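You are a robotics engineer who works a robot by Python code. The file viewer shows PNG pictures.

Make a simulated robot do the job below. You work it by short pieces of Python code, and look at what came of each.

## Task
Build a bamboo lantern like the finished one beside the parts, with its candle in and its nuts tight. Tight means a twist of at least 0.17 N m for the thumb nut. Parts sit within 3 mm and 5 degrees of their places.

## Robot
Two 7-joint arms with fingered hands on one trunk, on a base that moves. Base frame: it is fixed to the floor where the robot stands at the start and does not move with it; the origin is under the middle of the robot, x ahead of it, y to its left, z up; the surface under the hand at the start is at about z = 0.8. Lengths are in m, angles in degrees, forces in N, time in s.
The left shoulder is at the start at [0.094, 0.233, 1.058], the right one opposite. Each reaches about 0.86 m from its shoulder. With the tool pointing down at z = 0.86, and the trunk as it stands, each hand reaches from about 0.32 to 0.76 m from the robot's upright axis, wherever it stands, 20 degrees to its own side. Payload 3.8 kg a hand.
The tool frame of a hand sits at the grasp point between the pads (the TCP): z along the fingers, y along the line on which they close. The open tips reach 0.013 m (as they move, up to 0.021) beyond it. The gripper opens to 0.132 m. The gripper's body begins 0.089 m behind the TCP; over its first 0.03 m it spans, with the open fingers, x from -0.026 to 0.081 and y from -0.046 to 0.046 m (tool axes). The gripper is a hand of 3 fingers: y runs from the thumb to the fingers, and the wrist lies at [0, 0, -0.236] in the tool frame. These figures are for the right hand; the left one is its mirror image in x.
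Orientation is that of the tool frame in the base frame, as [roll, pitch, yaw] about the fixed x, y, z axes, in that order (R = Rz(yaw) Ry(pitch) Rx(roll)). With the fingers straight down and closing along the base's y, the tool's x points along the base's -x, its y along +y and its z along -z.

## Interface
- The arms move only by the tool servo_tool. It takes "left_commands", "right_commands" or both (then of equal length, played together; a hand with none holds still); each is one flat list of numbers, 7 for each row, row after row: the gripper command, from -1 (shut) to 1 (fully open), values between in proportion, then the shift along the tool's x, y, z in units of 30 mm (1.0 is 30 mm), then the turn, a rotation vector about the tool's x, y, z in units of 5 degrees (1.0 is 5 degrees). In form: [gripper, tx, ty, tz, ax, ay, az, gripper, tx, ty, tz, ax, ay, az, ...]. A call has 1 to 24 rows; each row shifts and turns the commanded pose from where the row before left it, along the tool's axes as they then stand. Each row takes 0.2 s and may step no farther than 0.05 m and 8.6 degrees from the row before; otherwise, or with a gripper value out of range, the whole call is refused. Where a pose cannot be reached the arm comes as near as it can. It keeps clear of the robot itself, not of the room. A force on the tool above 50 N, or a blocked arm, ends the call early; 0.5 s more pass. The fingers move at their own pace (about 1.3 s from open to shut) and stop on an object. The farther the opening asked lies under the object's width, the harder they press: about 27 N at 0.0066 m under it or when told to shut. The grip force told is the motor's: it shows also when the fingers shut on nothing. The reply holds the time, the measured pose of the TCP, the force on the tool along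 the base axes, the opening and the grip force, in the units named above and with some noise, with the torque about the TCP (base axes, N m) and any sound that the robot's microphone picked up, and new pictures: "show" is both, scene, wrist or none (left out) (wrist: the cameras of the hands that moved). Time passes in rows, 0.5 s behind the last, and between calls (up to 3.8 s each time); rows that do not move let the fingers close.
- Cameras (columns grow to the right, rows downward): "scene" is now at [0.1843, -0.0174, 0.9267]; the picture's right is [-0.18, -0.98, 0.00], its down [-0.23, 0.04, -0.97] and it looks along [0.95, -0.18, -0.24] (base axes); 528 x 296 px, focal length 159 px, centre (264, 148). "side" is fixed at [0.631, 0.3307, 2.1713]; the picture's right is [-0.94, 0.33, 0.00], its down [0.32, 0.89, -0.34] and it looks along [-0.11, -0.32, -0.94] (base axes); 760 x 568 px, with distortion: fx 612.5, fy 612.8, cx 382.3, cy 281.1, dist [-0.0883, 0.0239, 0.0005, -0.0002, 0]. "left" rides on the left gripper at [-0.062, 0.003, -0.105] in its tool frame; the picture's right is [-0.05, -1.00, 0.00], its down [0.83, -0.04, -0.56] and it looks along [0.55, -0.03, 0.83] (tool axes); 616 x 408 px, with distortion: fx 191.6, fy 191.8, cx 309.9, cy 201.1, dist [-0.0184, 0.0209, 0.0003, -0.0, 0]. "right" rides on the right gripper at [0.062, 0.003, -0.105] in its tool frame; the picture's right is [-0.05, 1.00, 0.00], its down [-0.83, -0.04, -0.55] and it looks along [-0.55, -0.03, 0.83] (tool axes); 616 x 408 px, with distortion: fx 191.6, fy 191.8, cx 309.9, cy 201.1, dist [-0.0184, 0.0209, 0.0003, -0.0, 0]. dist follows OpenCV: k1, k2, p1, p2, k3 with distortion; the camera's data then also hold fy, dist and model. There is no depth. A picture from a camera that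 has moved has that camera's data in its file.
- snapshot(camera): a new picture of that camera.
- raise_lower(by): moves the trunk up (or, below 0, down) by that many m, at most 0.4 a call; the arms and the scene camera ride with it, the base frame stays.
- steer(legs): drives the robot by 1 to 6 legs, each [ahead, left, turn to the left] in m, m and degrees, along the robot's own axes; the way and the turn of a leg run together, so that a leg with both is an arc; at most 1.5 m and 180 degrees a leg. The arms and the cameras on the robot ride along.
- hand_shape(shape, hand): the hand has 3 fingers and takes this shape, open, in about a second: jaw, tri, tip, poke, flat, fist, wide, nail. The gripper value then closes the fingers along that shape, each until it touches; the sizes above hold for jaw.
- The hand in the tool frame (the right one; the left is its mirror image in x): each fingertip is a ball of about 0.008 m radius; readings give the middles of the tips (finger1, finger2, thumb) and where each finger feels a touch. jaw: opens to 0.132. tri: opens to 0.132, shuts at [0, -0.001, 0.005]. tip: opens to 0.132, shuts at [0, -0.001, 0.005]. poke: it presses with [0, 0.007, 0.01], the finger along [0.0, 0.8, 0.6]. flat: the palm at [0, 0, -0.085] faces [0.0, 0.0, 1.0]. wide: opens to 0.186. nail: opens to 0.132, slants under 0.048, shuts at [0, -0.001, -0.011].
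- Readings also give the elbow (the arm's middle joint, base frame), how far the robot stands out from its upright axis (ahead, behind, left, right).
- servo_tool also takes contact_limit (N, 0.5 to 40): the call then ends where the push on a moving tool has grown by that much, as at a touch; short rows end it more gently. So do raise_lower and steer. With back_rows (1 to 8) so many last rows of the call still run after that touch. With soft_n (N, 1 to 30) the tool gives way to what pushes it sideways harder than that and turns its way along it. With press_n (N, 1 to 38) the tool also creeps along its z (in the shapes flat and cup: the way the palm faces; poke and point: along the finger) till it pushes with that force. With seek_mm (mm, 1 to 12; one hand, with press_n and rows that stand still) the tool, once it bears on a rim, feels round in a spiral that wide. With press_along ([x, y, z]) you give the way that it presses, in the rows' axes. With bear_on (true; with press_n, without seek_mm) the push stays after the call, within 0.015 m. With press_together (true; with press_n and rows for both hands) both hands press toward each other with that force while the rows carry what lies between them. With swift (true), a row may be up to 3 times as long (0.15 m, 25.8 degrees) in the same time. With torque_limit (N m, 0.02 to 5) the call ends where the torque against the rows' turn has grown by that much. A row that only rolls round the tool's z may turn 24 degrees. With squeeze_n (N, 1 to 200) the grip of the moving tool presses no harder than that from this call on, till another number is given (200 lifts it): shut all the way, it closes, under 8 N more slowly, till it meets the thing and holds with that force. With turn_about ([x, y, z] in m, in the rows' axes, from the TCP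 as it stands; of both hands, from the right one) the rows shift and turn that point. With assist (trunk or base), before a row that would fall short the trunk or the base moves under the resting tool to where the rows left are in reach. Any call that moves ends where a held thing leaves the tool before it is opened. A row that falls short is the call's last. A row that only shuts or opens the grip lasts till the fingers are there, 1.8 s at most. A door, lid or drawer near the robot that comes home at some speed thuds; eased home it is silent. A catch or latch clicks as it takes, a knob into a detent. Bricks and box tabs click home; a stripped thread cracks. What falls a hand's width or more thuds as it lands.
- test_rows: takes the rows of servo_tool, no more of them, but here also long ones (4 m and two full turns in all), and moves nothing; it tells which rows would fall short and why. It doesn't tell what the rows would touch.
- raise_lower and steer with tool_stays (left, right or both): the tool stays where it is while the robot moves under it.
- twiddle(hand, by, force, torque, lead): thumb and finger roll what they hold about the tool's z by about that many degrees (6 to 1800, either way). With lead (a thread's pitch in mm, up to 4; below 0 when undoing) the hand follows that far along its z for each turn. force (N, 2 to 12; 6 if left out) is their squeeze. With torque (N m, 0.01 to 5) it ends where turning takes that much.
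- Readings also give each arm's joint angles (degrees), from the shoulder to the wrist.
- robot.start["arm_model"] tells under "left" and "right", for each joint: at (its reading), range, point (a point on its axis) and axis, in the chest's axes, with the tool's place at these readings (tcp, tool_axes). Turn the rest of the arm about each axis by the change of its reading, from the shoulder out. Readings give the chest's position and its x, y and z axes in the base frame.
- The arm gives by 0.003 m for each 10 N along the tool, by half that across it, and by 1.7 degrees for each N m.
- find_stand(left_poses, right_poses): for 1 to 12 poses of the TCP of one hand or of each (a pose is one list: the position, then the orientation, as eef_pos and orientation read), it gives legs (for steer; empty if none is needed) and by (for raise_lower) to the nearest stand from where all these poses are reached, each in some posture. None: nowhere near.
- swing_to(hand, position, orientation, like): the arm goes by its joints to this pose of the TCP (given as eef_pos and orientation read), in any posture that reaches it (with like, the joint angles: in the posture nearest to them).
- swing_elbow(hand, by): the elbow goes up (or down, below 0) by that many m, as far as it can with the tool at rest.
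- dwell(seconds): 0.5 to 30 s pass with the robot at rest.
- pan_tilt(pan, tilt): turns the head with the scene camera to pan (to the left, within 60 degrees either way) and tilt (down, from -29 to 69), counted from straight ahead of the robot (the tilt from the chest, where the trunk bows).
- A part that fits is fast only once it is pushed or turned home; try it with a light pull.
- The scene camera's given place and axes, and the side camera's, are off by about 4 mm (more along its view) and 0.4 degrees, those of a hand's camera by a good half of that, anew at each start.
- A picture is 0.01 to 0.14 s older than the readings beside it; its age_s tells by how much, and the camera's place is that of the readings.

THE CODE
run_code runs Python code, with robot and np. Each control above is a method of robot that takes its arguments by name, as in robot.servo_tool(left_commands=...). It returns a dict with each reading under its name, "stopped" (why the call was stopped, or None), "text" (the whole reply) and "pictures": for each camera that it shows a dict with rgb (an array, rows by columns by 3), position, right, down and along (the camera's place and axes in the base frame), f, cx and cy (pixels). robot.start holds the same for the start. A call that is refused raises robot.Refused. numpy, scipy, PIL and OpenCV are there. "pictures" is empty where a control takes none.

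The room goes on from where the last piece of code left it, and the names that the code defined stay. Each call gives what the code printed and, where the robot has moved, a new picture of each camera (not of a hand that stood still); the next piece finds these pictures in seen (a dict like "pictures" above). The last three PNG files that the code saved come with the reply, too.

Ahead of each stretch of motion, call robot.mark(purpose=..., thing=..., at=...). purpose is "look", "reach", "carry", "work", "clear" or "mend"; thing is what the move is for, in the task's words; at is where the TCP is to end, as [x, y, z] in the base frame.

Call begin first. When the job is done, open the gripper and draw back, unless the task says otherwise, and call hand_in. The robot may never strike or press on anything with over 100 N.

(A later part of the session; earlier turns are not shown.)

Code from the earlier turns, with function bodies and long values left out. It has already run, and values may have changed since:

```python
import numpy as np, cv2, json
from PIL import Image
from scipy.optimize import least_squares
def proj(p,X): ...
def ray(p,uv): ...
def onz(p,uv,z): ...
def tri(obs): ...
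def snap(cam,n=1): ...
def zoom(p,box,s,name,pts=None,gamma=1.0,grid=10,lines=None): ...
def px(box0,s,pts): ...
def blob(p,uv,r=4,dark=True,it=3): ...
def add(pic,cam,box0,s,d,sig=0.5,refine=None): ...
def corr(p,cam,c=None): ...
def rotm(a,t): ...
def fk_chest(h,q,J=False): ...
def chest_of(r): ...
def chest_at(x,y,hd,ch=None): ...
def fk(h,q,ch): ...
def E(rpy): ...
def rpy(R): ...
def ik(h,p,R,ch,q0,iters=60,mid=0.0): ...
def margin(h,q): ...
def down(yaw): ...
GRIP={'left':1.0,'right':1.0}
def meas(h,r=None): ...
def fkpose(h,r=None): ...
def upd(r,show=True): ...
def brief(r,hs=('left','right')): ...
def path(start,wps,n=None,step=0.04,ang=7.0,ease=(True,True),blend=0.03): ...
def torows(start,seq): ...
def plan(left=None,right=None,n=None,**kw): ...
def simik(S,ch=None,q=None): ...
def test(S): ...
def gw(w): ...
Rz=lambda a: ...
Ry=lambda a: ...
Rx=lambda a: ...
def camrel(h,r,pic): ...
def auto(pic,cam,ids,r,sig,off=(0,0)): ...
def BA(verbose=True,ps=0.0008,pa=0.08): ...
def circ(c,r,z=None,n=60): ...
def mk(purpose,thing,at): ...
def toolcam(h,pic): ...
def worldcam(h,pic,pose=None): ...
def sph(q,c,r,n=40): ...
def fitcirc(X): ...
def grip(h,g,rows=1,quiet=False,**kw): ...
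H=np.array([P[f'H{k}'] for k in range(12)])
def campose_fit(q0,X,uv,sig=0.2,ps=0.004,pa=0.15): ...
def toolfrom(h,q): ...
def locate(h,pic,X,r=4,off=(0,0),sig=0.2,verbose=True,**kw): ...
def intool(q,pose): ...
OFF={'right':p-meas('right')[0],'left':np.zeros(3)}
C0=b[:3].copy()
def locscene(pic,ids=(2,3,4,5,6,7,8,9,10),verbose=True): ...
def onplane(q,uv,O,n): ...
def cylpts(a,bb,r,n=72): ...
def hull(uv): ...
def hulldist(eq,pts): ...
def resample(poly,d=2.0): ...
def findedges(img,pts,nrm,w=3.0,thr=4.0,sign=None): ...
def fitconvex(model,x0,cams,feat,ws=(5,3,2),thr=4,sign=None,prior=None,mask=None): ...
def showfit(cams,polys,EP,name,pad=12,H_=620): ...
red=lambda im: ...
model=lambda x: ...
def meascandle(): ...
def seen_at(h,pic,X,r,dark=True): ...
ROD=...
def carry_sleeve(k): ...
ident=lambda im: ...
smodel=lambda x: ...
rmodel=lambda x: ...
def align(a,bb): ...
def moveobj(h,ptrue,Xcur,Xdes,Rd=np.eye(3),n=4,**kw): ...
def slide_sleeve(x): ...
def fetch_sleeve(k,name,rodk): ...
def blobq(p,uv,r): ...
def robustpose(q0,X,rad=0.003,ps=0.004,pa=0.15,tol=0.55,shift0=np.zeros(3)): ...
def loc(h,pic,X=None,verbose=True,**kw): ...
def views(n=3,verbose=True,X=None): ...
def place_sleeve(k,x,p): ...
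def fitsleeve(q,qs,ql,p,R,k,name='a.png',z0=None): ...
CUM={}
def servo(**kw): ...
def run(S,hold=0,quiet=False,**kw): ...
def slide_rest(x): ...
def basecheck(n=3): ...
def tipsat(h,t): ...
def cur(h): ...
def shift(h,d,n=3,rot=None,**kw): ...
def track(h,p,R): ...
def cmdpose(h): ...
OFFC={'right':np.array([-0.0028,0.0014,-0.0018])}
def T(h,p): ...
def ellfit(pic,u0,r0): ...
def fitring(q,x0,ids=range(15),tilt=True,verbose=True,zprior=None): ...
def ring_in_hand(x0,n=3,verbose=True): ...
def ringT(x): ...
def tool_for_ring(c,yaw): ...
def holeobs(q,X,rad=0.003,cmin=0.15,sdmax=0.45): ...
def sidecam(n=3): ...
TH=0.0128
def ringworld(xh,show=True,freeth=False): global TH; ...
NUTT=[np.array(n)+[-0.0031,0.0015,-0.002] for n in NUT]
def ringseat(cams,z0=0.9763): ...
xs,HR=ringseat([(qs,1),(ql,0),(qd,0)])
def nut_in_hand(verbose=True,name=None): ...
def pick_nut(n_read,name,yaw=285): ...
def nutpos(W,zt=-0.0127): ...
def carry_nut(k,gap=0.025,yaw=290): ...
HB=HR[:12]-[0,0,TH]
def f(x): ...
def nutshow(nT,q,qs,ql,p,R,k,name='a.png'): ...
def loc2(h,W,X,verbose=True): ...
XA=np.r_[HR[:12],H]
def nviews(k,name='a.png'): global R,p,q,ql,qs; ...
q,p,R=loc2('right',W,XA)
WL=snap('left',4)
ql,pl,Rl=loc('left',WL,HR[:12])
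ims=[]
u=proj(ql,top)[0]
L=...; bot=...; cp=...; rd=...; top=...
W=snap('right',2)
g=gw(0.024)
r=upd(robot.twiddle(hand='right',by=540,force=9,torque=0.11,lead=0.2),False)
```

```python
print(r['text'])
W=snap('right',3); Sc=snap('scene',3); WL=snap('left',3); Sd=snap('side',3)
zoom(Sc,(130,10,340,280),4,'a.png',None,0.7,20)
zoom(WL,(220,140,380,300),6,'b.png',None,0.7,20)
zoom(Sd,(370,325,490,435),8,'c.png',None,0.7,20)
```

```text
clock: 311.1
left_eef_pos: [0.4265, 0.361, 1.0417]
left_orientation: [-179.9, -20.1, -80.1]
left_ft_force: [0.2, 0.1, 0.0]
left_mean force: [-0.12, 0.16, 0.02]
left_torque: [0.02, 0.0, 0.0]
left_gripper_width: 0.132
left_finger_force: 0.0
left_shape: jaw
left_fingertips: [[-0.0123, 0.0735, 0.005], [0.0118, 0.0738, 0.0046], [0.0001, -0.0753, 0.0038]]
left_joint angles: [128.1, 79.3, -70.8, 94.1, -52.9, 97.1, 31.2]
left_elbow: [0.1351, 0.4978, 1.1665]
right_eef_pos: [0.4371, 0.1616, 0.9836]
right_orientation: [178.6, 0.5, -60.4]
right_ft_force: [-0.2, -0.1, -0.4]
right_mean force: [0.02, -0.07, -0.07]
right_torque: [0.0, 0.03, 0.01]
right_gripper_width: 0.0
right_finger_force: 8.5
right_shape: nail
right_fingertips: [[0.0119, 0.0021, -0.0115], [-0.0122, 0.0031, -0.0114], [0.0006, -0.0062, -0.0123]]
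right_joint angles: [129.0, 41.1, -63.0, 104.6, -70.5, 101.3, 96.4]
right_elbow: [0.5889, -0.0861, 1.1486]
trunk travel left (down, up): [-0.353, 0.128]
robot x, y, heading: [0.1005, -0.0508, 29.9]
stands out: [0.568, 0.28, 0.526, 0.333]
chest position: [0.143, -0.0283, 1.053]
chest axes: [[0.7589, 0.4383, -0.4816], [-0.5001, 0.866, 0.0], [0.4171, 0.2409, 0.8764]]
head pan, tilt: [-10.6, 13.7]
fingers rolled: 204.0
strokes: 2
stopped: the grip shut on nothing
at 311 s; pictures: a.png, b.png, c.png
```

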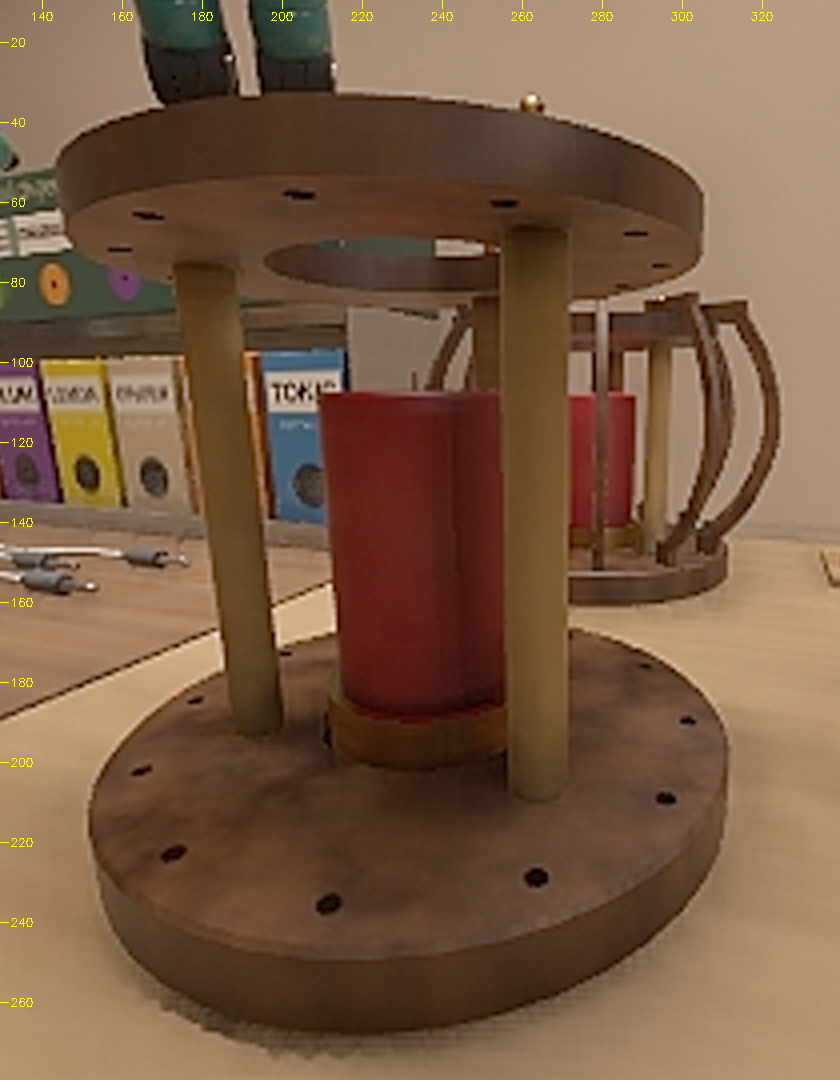

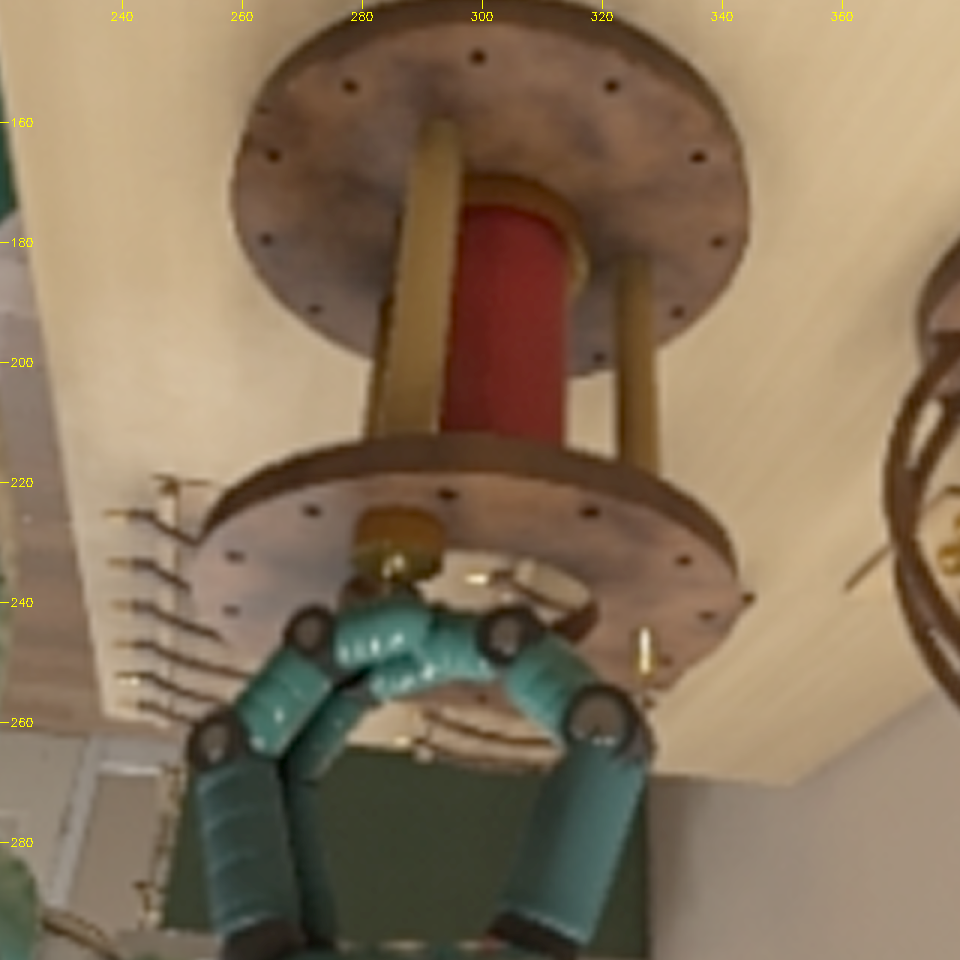

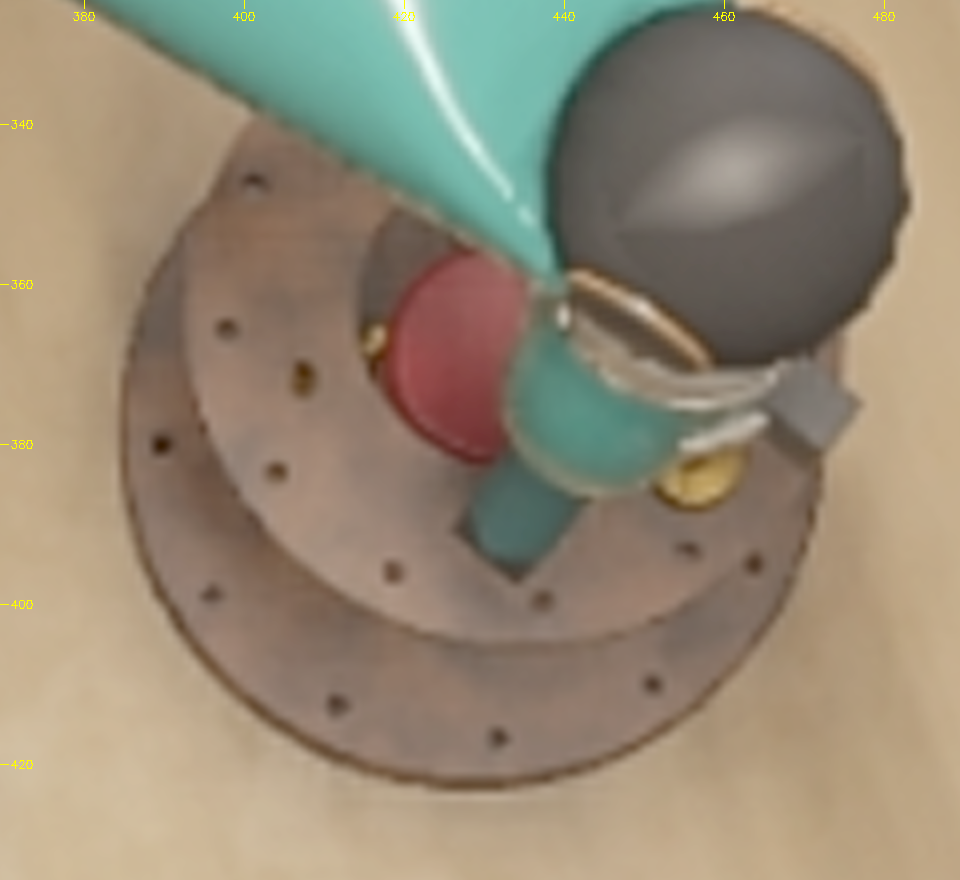

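```python
L0=dict(C0=C0.copy(),H=H.copy(),HR=HR.copy(),ROD={k:v.copy() for k,v in ROD.items()})
LP=np.zeros(3)
def lmove(X,x): return (np.array(X)-L0['C0'])@Rz(x[2]).T+L0['C0']+np.r_[x[:2]*1e-3,0]
def setlantern(x):
    global C0,H,HR,ROD,HB,XA,LP
    LP=np.array(x,float); C0=lmove(L0['C0'],LP); H=lmove(L0['H'],LP); HR=lmove(L0['HR'],LP); ROD={k:lmove(v,LP) for k,v in L0['ROD'].items()}
    HB=HR[:12]-[0,0,TH]; XA=np.r_[HR[:12],H]
q0=corr(Sd,'side')
ub=px((370,325),8,[(162,444),(211,594),(337,705),(498,738),(653,684),(754,563)]); ub=np.array([blob(Sd,u,2.2) for u in ub])
Xb=onz(q0,ub,C0[2]); print(Xb)
def f(x):
    c=x[:2]; d=Xb[:,:2]-c; return np.linalg.norm(d,axis=1)-0.0858
s=least_squares(f,C0[:2]); print(s.x,s.x-C0[:2],s.fun*1e3)
print(np.degrees(np.arctan2(*(Xb[:,:2]-s.x).T[::-1])))
ur=px((370,325),8,[(254,180),(226,327),(277,471),(393,571),(541,599),(687,549)]); ur=np.array([blob(Sd,u,2.2) for u in ur]); Xr=onz(q0,ur,HR[0,2])
print(np.degrees(np.arctan2(*(Xr[:,:2]-s.x).T[::-1])),np.linalg.norm(Xr[:,:2]-s.x,axis=1))
print(onz(q0,px((370,325),8,[(305,378)]),0.984)[0,:2]-s.x)
```

```text
[[0.535  0.1059 0.8235]
 [0.5361 0.1492 0.8235]
 [0.5144 0.1888 0.8235]
 [0.4765 0.212  0.8235]
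 [0.4317 0.213  0.8235]
 [0.3935 0.192  0.8235]]
[0.4525 0.1296] [-0.0126  0.0156] [ 0.0626  0.0752 -0.1569  0.0092  0.1063 -0.0045]
[-16.0759  13.1812  43.7435  73.7526 104.0331 133.4111]
[-46.5649 -15.8758  14.4745  44.5218  73.9666 104.6899] [0.0719 0.0714 0.0718 0.0721 0.0721 0.0722]
[0.0558 0.0001]
at 311 s; pictures: none, as the robot has not moved
```

```python
def lanternfit(cams,x0,verbose=True):
    """cams: list of (camera, which) ; cameras taken as given"""
    x=np.array(x0,float)
    for it in range(2):
        obs=[]
        for c,X0 in cams:
            K,UV=holeobs(c,lmove(X0,x),0.00275)
            if len(K): obs.append((c,X0[K],UV))
        f=lambda x:np.concatenate([(proj(c,lmove(X,x))-UV).ravel() for c,X,UV in obs])
        s=least_squares(f,x,loss='cauchy',f_scale=0.4); x=s.x
    if verbose: print('lantern',x.round(2),[len(o[1]) for o in obs],'med res',np.median(np.abs(s.fun)).round(2))
    return x
XA0=np.r_[L0['HR'][:12],L0['H']]; HB0=L0['HR'][:12]-[0,0,TH]
x0=[-12.6,15.6,-2.5]
cs=corr(Sd,'side'); cS=corr(Sc,'scene'); cL=worldcam('left',WL); cL['position']=cL['position']+OFF['left']; cR=worldcam('right',W); cR['position']=cR['position']+OFF['right']
x=lanternfit([(cs,XA0)],x0); lanternfit([(cS,np.r_[L0['H'][2:11],HB0[1:7]])],x); lanternfit([(cL,XA0)],x); lanternfit([(cR,XA0)],x)
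setlantern(x)
q,p,R=loc2('right',W,XA); ql,pl,Rl=loc2('left',WL,XA)
def nutside(k,ql,name='b.png',zt=0.9858,w=16):
    top=np.r_[ROD[k][:2],zt]; bot=top-[0,0,0.010]; u=proj(ql,top)[0]
    cp=cylpts(bot,top,0.012,36); rd=cylpts(top,ROD[k],0.003,24)
    L=[proj(ql,np.r_[cp[:36],cp[:1]]),proj(ql,np.r_[cp[36:],cp[36:37]]),proj(ql,rd[:24]),proj(ql,rd[24:])]
    Image.fromarray(np.hstack([zoom(ql,(round(u[0])-w,round(u[1])-w,round(u[0])+w,round(u[1])+w),360/w,None,None,0.6,10,l) for l in (L,None)])).save(name)
nutside('B',ql); print(p,ROD)
```

```text
lantern [-12.85  15.51  -2.48] [12] med res 0.11
lantern [-12.33  15.62  -2.29] [13] med res 0.11
lantern [-12.55  16.01  -2.51] [17] med res 0.08
lantern [-12.84  14.65  -2.13] [10] med res 0.21
  right true-read [-1.1 -0.4  1. ] [-0.3   0.17 -0.3 ] [ 2  3  8  9 11 14 15 16 17 18] [0.1  0.29 0.23 0.21 0.43 0.28 0.27 0.31 0.23 0.22]
  left true-read [-2.  -2.8 -0.3] [-0.05  0.03  0.  ] [ 0  1  2  6  8  9 10 11 12 13 14 15 16 17 18 19 23] [0.12 0.07 0.13 0.26 0.14 0.4  0.32 0.42 0.07 0.04 0.18 0.07 0.06 0.27 0.15 0.31 0.15]
[0.436  0.1612 0.9846] {'A': array([0.5082, 0.1282, 0.9893]), 'B': array([0.4253, 0.1786, 0.9893]), 'C': array([0.4231, 0.0817, 0.9893])}
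at 311 s; pictures: b.png
```

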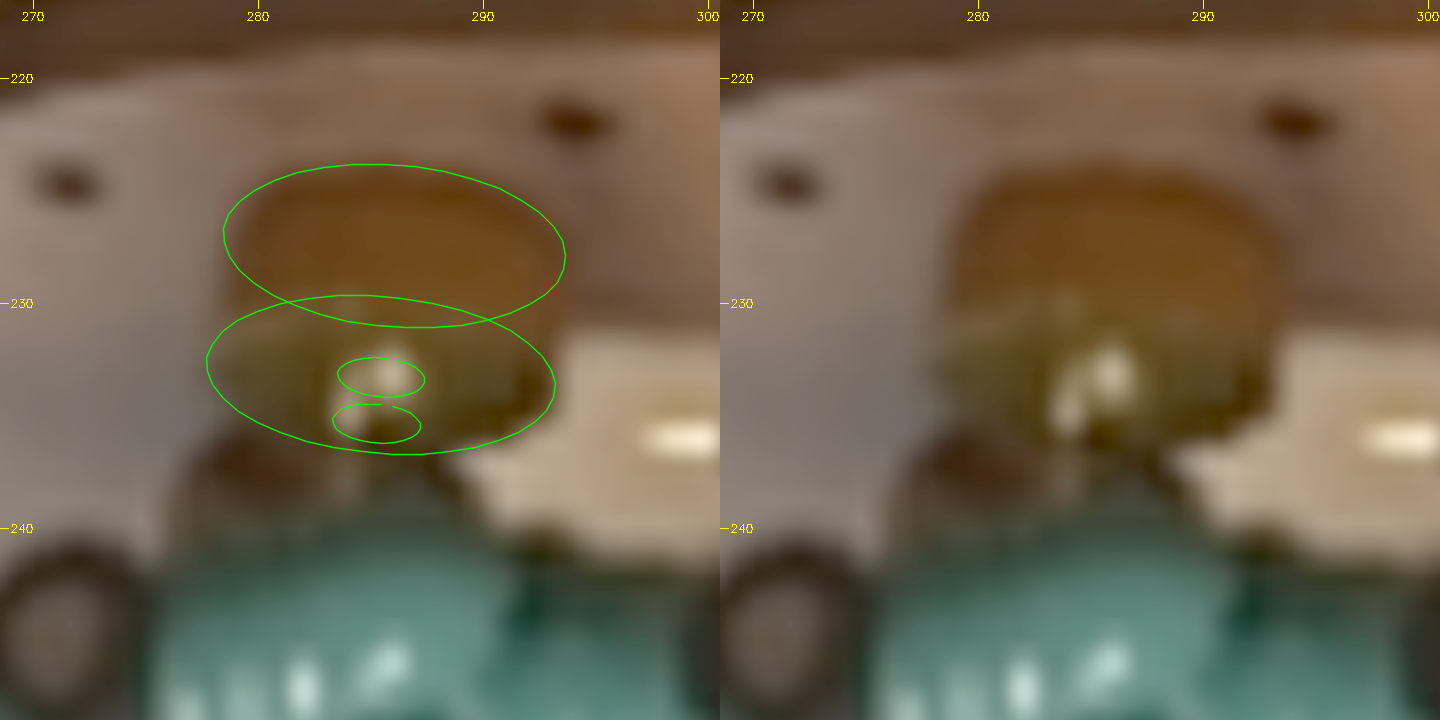

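```python
OFFC['left']=OFF['left'].copy(); GRIP['right']=-1; CUM.clear()
RL=E([180,-45,-85]); ft=np.array([-0.012,0.008,0.005])
cpt=C0+0.082*np.array([np.cos(np.radians(88.7)),np.sin(np.radians(88.7)),0])
pL=cpt+[0,0,0.0075]-RL@ft; print(pL)
pc,Rc,_=cur('right'); print(pc,rpy(Rc))
Rg=down(0); nB=np.r_[ROD['B'][:2],0.974]
S=plan(left=[(T('left',pL+[0,0.03,0.05]),RL,-1),(T('left',pL+[0,0,0.006]),RL,-1)],
       right=[(pc+[0,0,0.012],Rc,gw(0.01)),(T('right',nB+[0,0,0.02]),Rg,gw(0.036))],step=0.024,blend=0.02)
print(len(S['left'])); t=test(S); print(t['text'])
```

```text
[0.4625 0.2073 0.843 ]
[0.4377 0.1626 0.9846] [178.6089   0.6139 -60.3751]
13
  test: every row is in reach
left fingertips at the last pose, as now bent (base frame): [[0.39, 0.208, 0.837], [0.392, 0.191, 0.854], [0.539, 0.213, 0.846]]
right fingertips at the last pose, as now bent (base frame): [[0.439, 0.179, 1.005], [0.415, 0.179, 1.005], [0.427, 0.187, 1.006]]
every row is in reach
left fingertips at the last pose, as now bent (base frame): [[0.39, 0.208, 0.837], [0.392, 0.191, 0.854], [0.539, 0.213, 0.846]]
right fingertips at the last pose, as now bent (base frame): [[0.439, 0.179, 1.005], [0.415, 0.179, 1.005], [0.427, 0.187, 1.006]]
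at 311 s; pictures: scene, side
```

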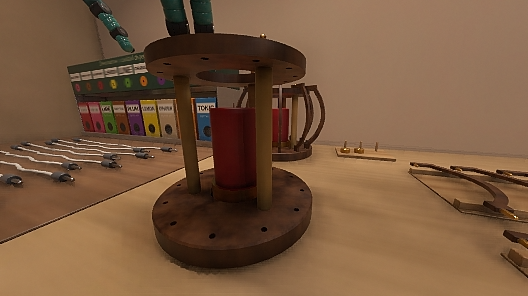

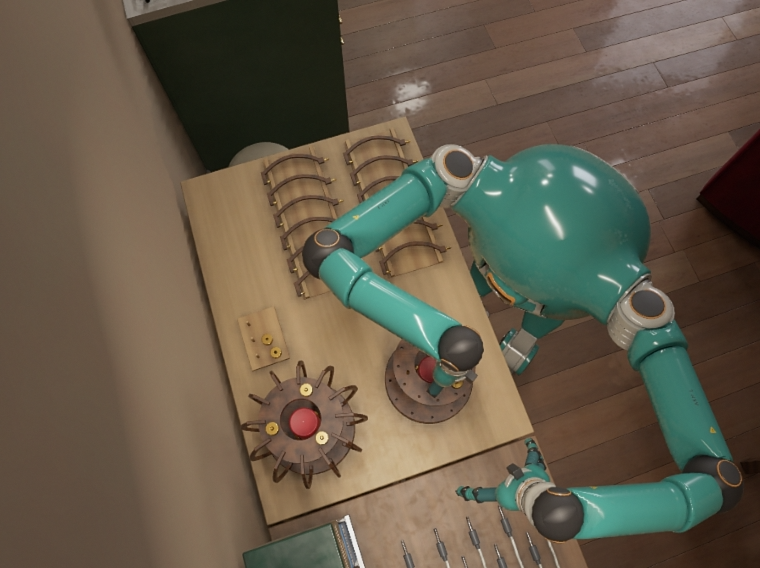

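```python
mk('mend','lantern base (steady it) and first thumb nut',T('left',pL))
r=run(S,hold=1)
W=snap('right',3); q,p,R=loc2('right',W,XA); track('right',p,R); print('TCP - nut',((p-nB)*1e3).round(2))
WL=snap('left',2); zoom(WL,(0,0,616,408),2,'b.png',None,0.7,50)
```

```text
t 314.4 stopped: None
  left [0.4653, 0.2088, 0.8487] [179.9, -44.9, -84.8] F [0.0, -0.3, -0.1] T [0.01, 0.03, -0.03] w 0.0004 g 1.7 q [102.8, 67.9, -74.6, 105.2, -49.4, 59.8, 21.9]
  right [0.4263, 0.1812, 0.9942] [179.9, 0.1, 0.1] F [-0.7, 0.1, 1.0] T [-0.02, 0.0, 0.02] w 0.0338 g 0.1 q [134.1, 38.6, -66.7, 101.1, -69.0, 99.4, 35.5]
  | left joints allow a turn about the tool's z of: [210.0, -200.0]
  | right joints allow a turn about the tool's z of: [150.0, -210.0]
Traceback (most recent call last):
  File "code48", line 23, in loc
    q0=worldcam(h,pic); q,K,e=robustpose(q0,H if X is None else X,shift0=OFF[h],**kw)
  File "code18", line 9, in worldcam
    q=toolcam(h,pic); q['position']=p+R@q['position']
  File "code18", line 6, in toolcam
    return corr(q,h)
  File "code8", line 31, in corr
    R=Rc(p); q=dict(p); q['position']=p['position']+R.T@c[:3]
TypeError: 'numpy.ndarray' object is not callable
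at 314 s; pictures: scene, right, left, side
```

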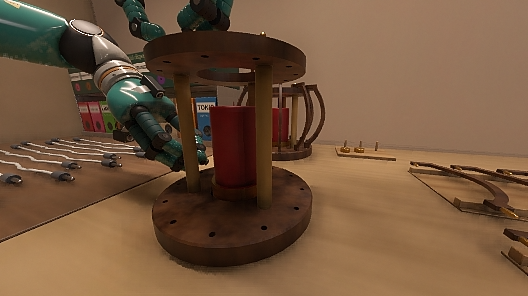

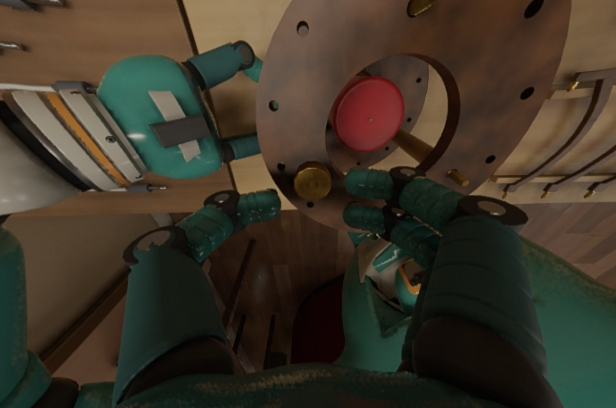

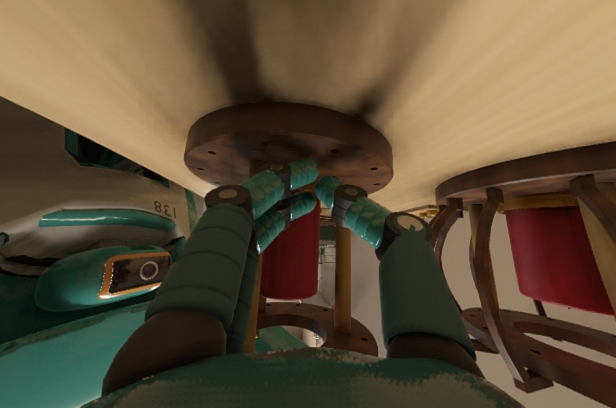

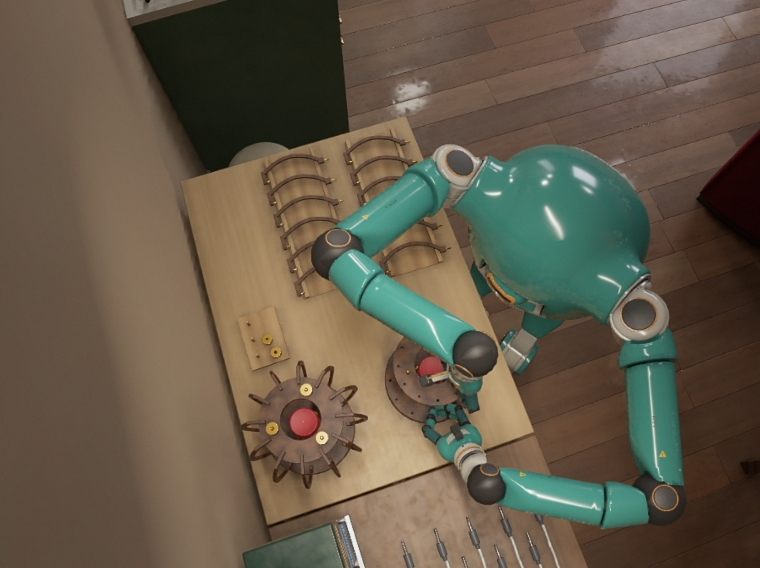

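```python
def Rc(p): return np.array([p['right'],p['down'],p['along']],float)
pm,Rm=meas('left')
r=upd(servo(left_commands=[-1,0,0,0,0,0,0]*8,press_n=12,press_along=list(Rm.T@[0,0,-1.0]),bear_on=True),False); brief(r)
W=snap('right',3); q,p,R=loc2('right',W,XA); track('right',p,R); print('TCP - nut',((p-nB)*1e3).round(2))
Sd=snap('side',3); lanternfit([(corr(Sd,'side'),XA0)],LP)
```

```text
t 316.1 stopped: None
  left [0.4639, 0.2082, 0.8419] [-179.7, -45.2, -85.1] F [-3.6, -0.6, 11.1] T [0.03, 0.04, 0.03] w 0.0004 g 26.1 q [101.8, 67.5, -74.8, 105.0, -49.9, 59.2, 21.2]
  right [0.4261, 0.1801, 0.9949] [179.9, 0.0, 0.0] F [-1.2, 0.1, 0.4] T [0.01, 0.0, -0.05] w 0.0338 g 0.0 q [134.1, 38.6, -66.7, 101.2, -69.0, 99.4, 35.6]
  | left_mean force: [-2.4, -0.08, 8.84]
  | left_still pressing with: 12
  | left_touch: [[-0.0119, -0.0024, 0.0069], -, -]
  | right_mean force: [0.14, 0.02, -0.18]
  | left joints allow a turn about the tool's z of: [200.0, -200.0]
  right true-read [-0.8 -1.1 -1. ] [-0.24  0.06 -0.17] [ 4  5  9 10 11 18 19 20 21] [0.   0.13 0.22 0.46 0.47 0.42 0.29 0.16 0.18]
  true-cmd mm [-2.12 -1.56  0.1 ] [-0.34  0.06 -0.17]
TCP - nut [-0.05  0.35 19.9 ]
lantern [-12.88  15.77  -2.69] [8] med res 0.11
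at 316 s; pictures: scene, left, side
```

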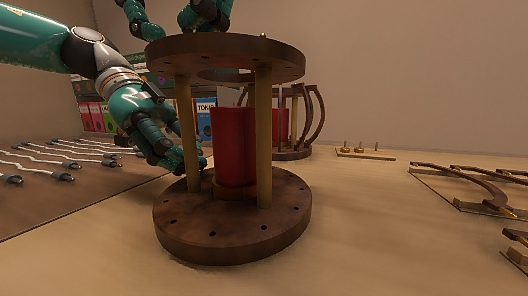

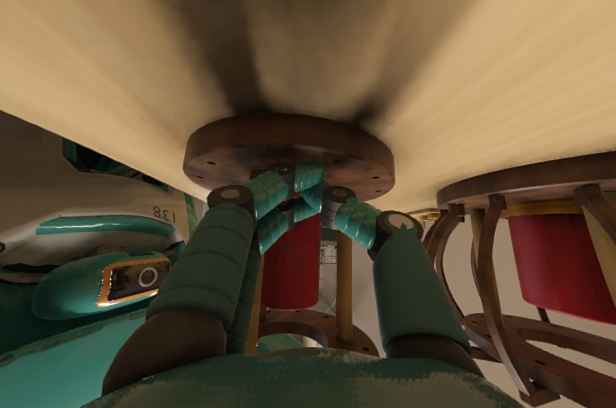

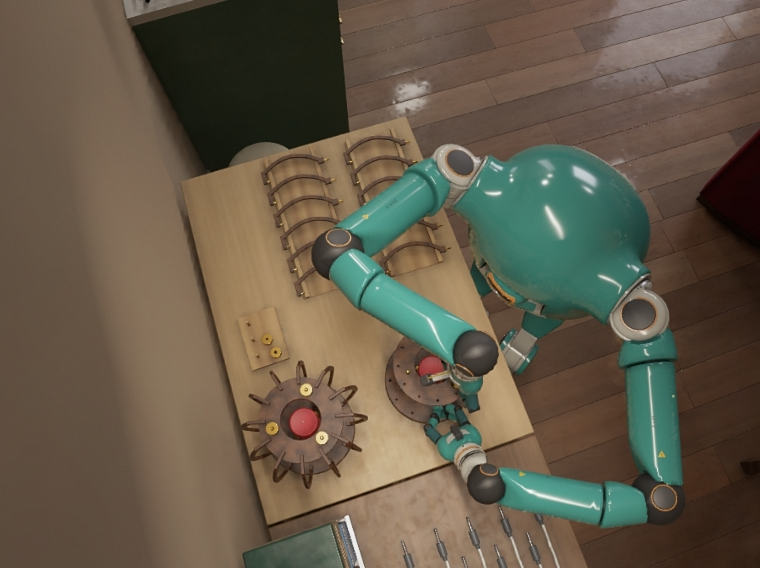

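```python
gT=np.array([0.0003,-0.0009,0.0])
mk('work','first thumb nut (tighten)',T('right',nB))
d=nB-R@gT-p; print(d)
r=shift('right',d,3,contact_limit=4); assert not r['stopped']
W=snap('right',2); q,p,R=loc2('right',W,XA); print('grip centre - nut',((p+R@gT-nB)*1e3).round(2))
r=grip('right',-1,1,squeeze_n=18)
r=upd(robot.dwell(seconds=0.5),False); brief(r)
```

```text
[-0.0003 -0.0013 -0.0199]
t 317.9 stopped: None
  right [0.4253, 0.1785, 0.9735] [179.9, 0.0, 0.0] F [-0.3, -0.2, 0.2] T [0.03, 0.01, -0.04] w 0.0338 g 0.2 q [132.1, 38.7, -67.8, 103.3, -70.9, 97.6, 36.4]
  | left_still pressing with: 12
  | left_touch: [[-0.0118, -0.0022, 0.0079], -, -]
  | right joints allow a turn about the tool's z of: [150.0, -210.0]
  right true-read [-0.5 -0.8 -0.2] [-0.12  0.01 -0.06] [ 0  1  4  5 10 19 20 21] [0.16 0.23 0.14 0.21 0.46 0.37 0.27 0.17]
grip centre - nut [-0.27  0.01 -0.75]
t 319.6 stopped: None
  right [0.4252, 0.178, 0.9734] [179.8, 0.0, 0.1] F [-1.8, -1.3, 0.0] T [-0.09, -0.06, 0.06] w 0.0139 g 18.1 q [132.2, 38.6, -67.8, 103.3, -70.9, 97.7, 36.4]
  | left_mean force: [-3.88, 0.19, 11.67]
  | left_still pressing with: 12
  | left_touch: [[-0.0117, -0.0016, 0.007], -, -]
  | right_mean force: [-0.23, -0.57, 0.11]
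  | right_touch: [[0.007, 0.009, -0.0051], [-0.0065, 0.0071, -0.0043], [0.0019, -0.015, -0.0113]]
  | right joints allow a turn about the tool's z of: [150.0, -210.0]
  tips [[0.0121, 0.0148, -0.0111], [-0.0129, 0.012, -0.0097], [-0.0001, -0.0196, -0.0123]]
t 320.1 stopped: None
  left [0.4641, 0.2083, 0.8419] [-179.7, -45.2, -85.1] F [-3.0, 0.5, 11.8] T [0.02, 0.03, 0.04] w 0.0004 g 26.5 q [101.9, 67.5, -74.8, 105.0, -50.0, 59.2, 21.2]
  right [0.4252, 0.178, 0.9736] [179.8, 0.0, 0.1] F [-0.5, -1.4, 1.2] T [-0.08, -0.02, 0.07] w 0.0132 g 17.3 q [132.2, 38.6, -67.8, 103.3, -70.9, 97.8, 36.3]
  | left_mean force: [-3.29, 0.57, 11.23]
  | left_still pressing with: 12
  | left_touch: [[-0.0118, -0.0023, 0.0068], -, -]
  | right_mean force: [-0.35, -1.52, 0.14]
  | right_touch: [[0.0076, 0.0089, -0.0051], [-0.0073, 0.007, -0.0039], [0.0023, -0.0135, -0.0111]]
at 320 s; pictures: scene, right, side
```

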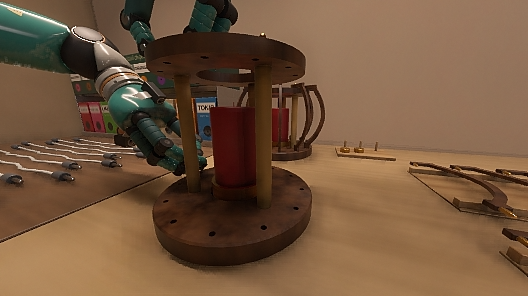

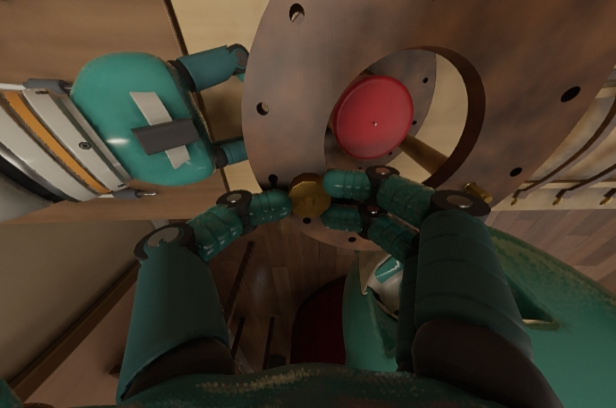

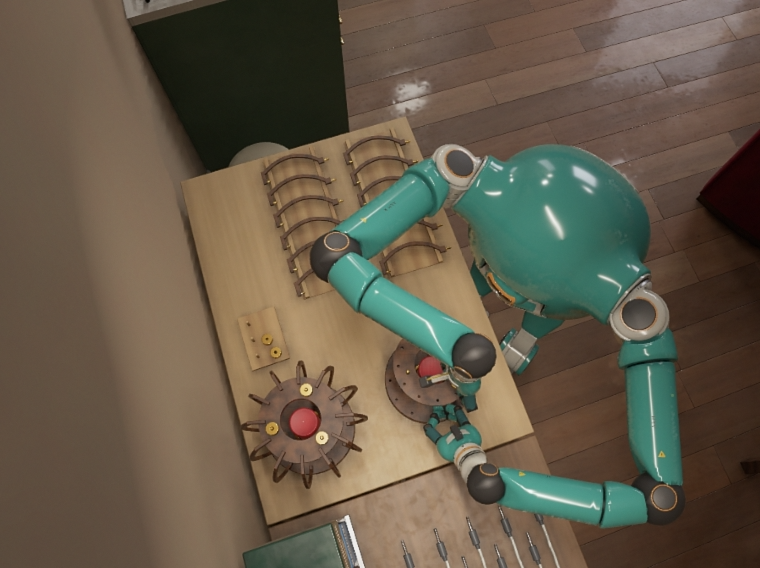

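```python
W0=snap('right',3)
r=upd(servo(right_commands=[-1,0,0,0,0,0,0.5]*24,torque_limit=0.15,turn_about=list(gT)),False); brief(r,['right']); CUM.pop('right',None)
def torq(n=4,h='right'):
    Ts=[robot.snapshot(camera='scene') for i in range(n)]
    return np.array([t.get(h+'_torque',[np.nan]*3) for t in Ts])
print(torq())
W1=snap('right',3)
Image.fromarray(np.hstack([zoom(w,(275,165,345,235),11,None,None,0.5,10) for w in (W0,W1)])).save('a.png')
Sd=snap('side',3); lanternfit([(corr(Sd,'side'),XA0)],LP)
```

```text
t 328.3 stopped: stopped in row 21 (right hand): the torque grew by the amount asked; the commanded pose is now the measured one
  right [0.4261, 0.1793, 0.9731] [179.7, -0.3, -50.5] F [-0.3, -0.1, 0.5] T [-0.04, 0.05, 0.11] w 0.0127 g 17.6 q [137.0, 40.1, -73.8, 103.0, -67.3, 93.1, 85.0]
  | left_still pressing with: 12
  | left_touch: [[-0.0119, -0.0027, 0.0074], -, -]
  | right_touch: [[0.0072, 0.0056, -0.0051], [-0.0067, 0.0099, -0.0045], [-0.0012, -0.0135, -0.0115]]
  | right joints allow a turn about the tool's z of: [100.0, -260.0]
  | stopped in row 21 (right hand): the torque grew by the amount asked; the commanded pose is now the measured one
[[nan nan nan]
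 [nan nan nan]
 [nan nan nan]
 [nan nan nan]]
lantern [-16.78  16.72  -5.73] [9] med res 0.1
at 328 s; pictures: scene, right, side, a.png
```

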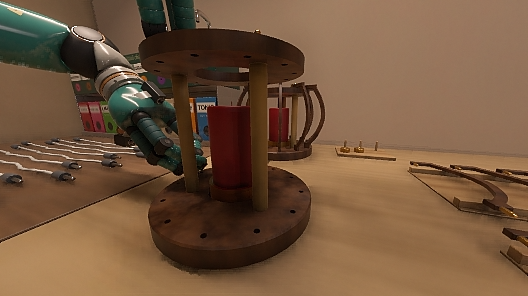

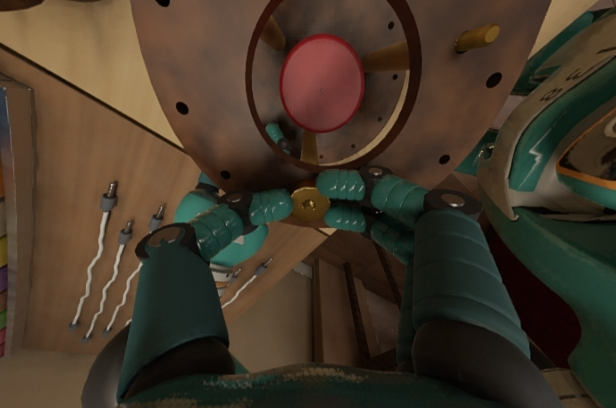

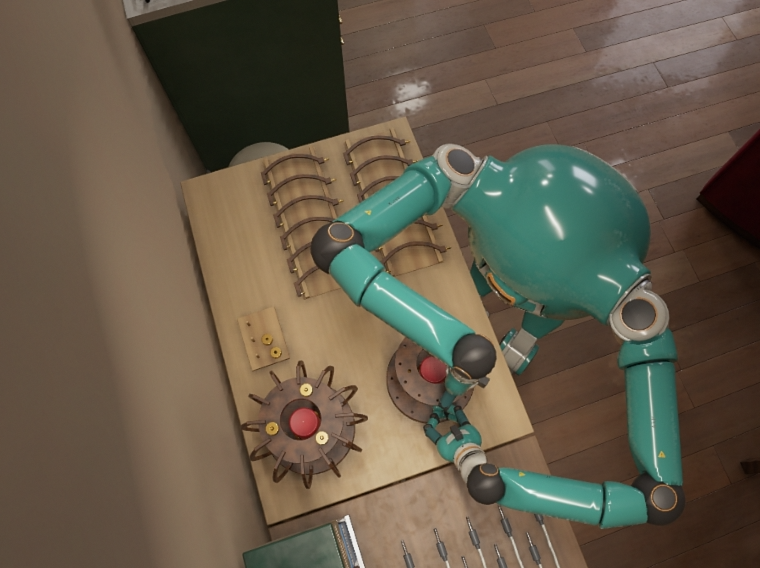

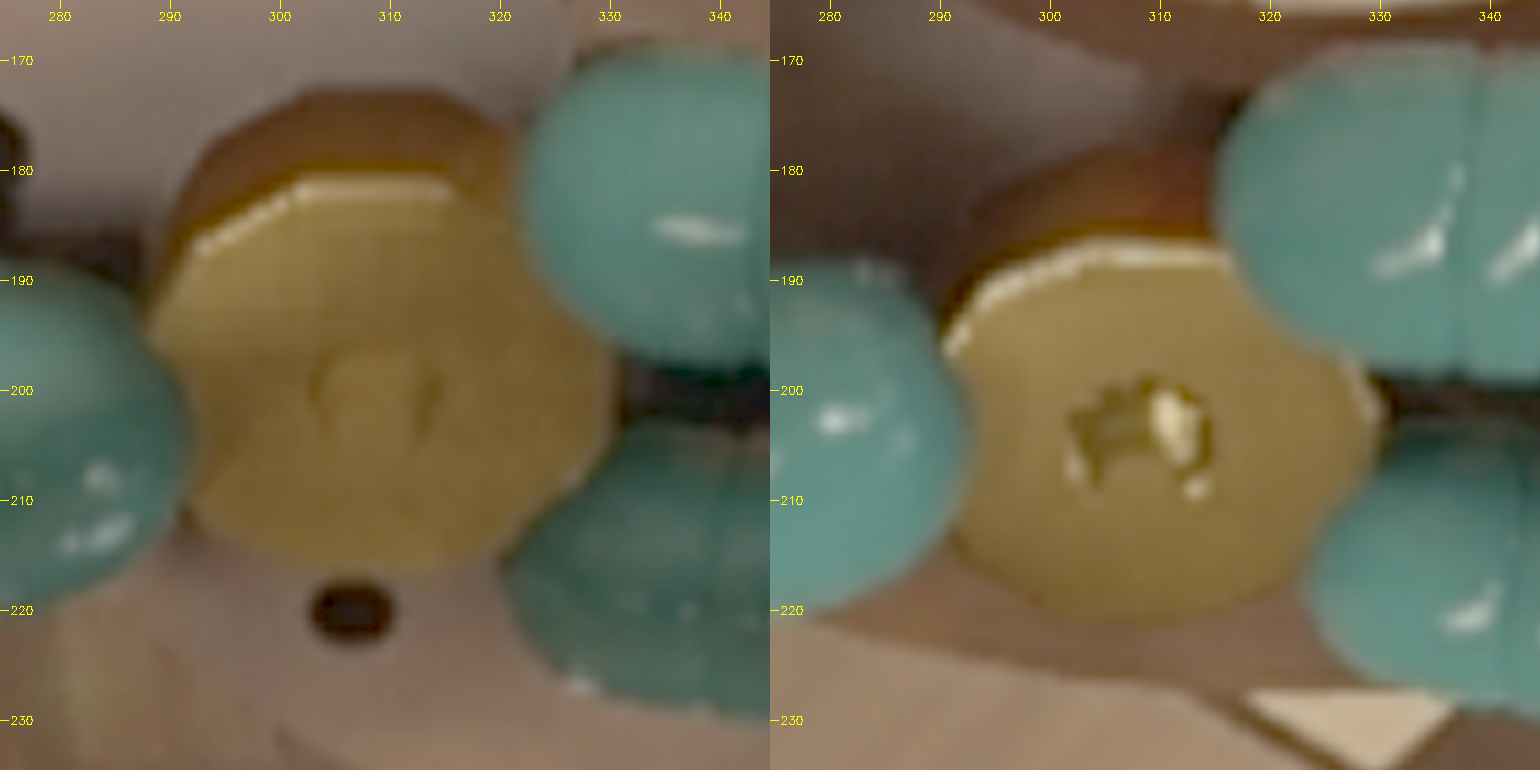

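```python
r=upd(servo(right_commands=[-1,0,0,0,0,0,0.4]*5,torque_limit=0.18,turn_about=list(gT)),False); brief(r); CUM.pop('right',None)
W2=snap('right',3)
Image.fromarray(np.hstack([zoom(w,(275,165,345,235),11,None,None,0.5,10) for w in (W1,W2)])).save('a.png')
Sd=snap('side',3); lanternfit([(corr(Sd,'side'),XA0)],[-16.8,16.7,-5.7]); print(robot.snapshot(camera='scene').keys())
```

```text
t 330.3 stopped: None
  left [0.4644, 0.2085, 0.8418] [-179.7, -45.2, -85.1] F [-2.4, 0.6, 11.9] T [0.05, 0.01, -0.01] w 0.0004 g 26.6 q [101.9, 67.6, -74.8, 105.0, -50.0, 59.3, 21.3]
  right [0.4257, 0.179, 0.9733] [180.0, -0.2, -60.1] F [0.1, -2.8, -0.6] T [-0.08, 0.04, 0.23] w 0.012 g 18.0 q [137.9, 40.3, -74.9, 103.2, -66.9, 92.3, 94.4]
  | left_still pressing with: 12
  | left_touch: [[-0.0107, -0.0023, 0.0066], -, -]
  | right_touch: [[0.008, 0.0034, -0.0054], [-0.0064, 0.0105, -0.0025], [-0.0005, -0.0141, -0.0117]]
  | right joints allow a turn about the tool's z of: [90.0, -270.0]
lantern [-16.93  16.12  -5.45] [11] med res 0.22
dict_keys(['stopped', 'text', 'taken', 'pictures'])
at 330 s; pictures: scene, right, side, a.png
```

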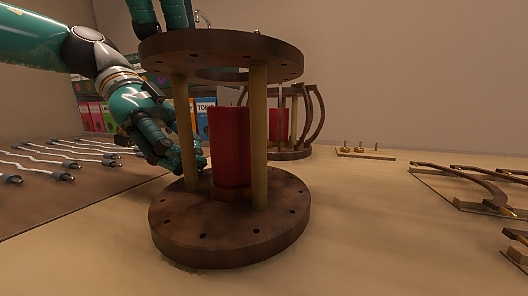

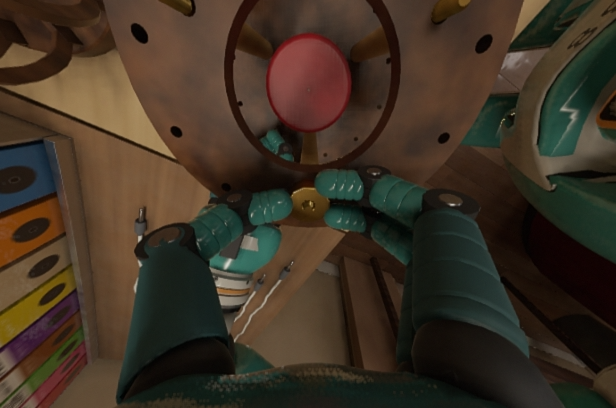

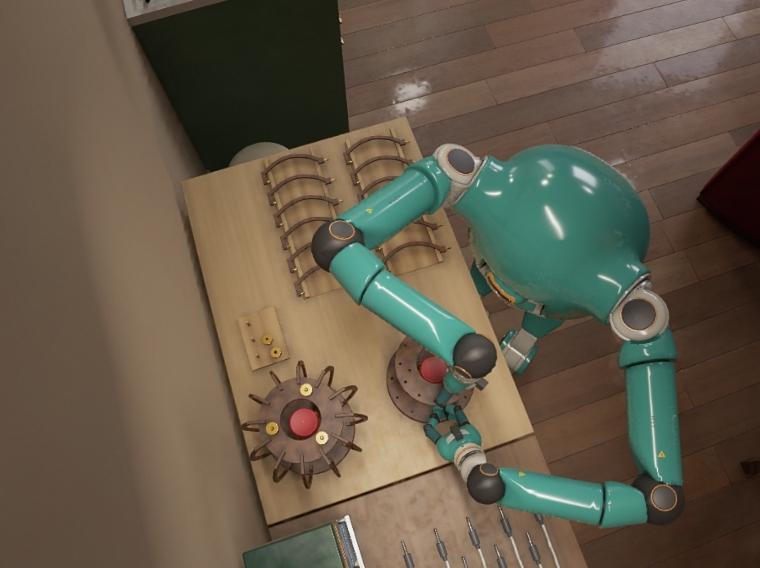

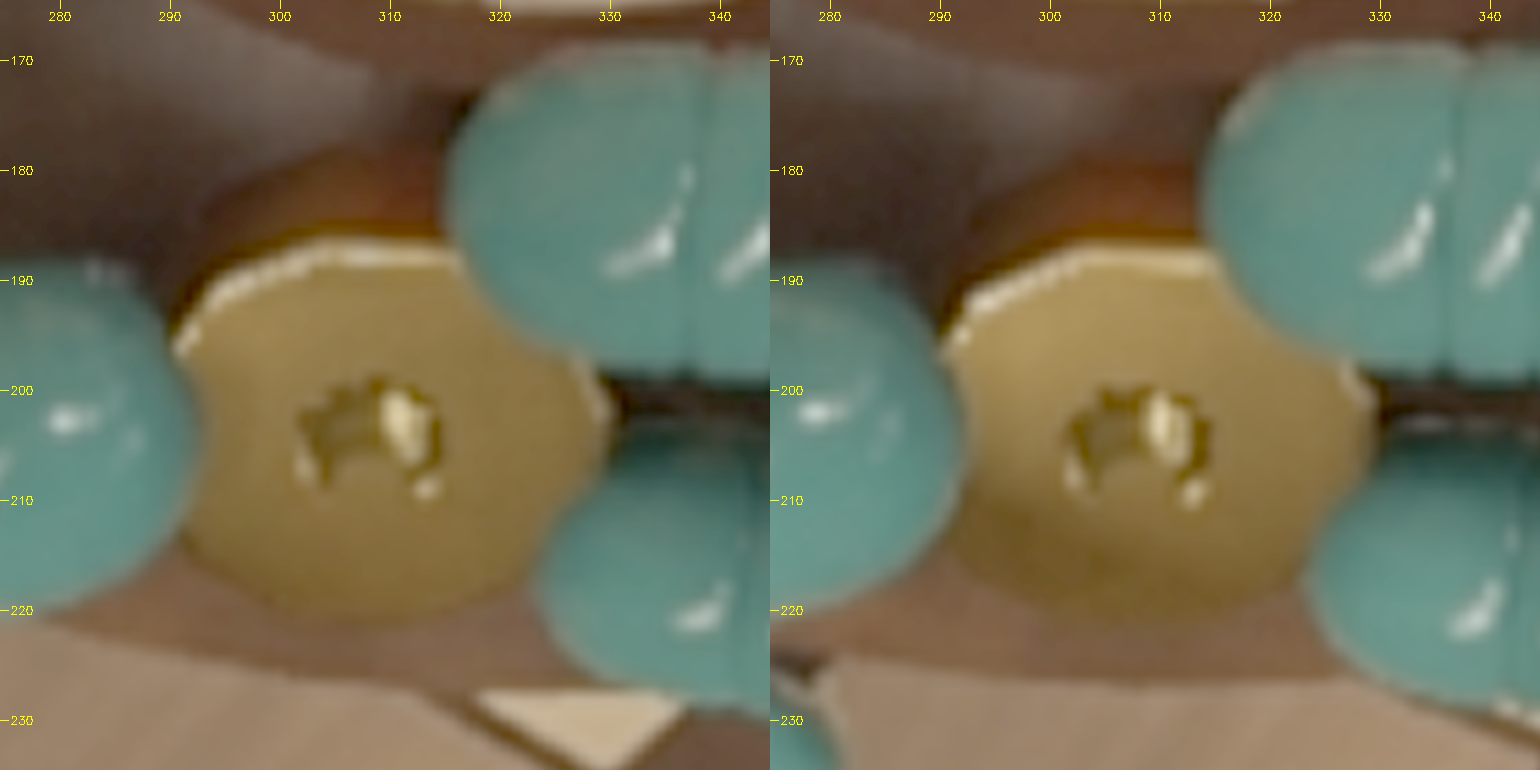

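```python
r=upd(servo(right_commands=[-1,0,0,0,0,0,0.4]*2,turn_about=list(gT)),False); brief(r,['right']); CUM.pop('right',None)
W3=snap('right',3)
Image.fromarray(np.hstack([zoom(w,(275,165,345,235),11,None,None,0.5,10) for w in (W2,W3)])).save('a.png')
print(NUTT)
```

```text
t 331.3 stopped: None
  right [0.4255, 0.1784, 0.9742] [179.8, -0.4, -64.2] F [-0.5, -0.5, 0.0] T [-0.1, 0.07, 0.24] w 0.0121 g 18.0 q [138.2, 40.4, -75.3, 103.1, -66.4, 92.0, 98.4]
  | left_still pressing with: 12
  | left_touch: [[-0.0113, -0.002, 0.0067], -, -]
  | right_touch: [[0.0071, 0.0049, -0.0063], [-0.0069, 0.0098, -0.0031], [0.0006, -0.0134, -0.0113]]
  | right joints allow a turn about the tool's z of: [90.0, -270.0]
[array([ 0.7607, -0.1175,  0.8175]), array([ 0.7646, -0.0759,  0.8175]), array([ 0.755 , -0.0392,  0.8175])]
at 331 s; pictures: scene, right, side, a.png
```

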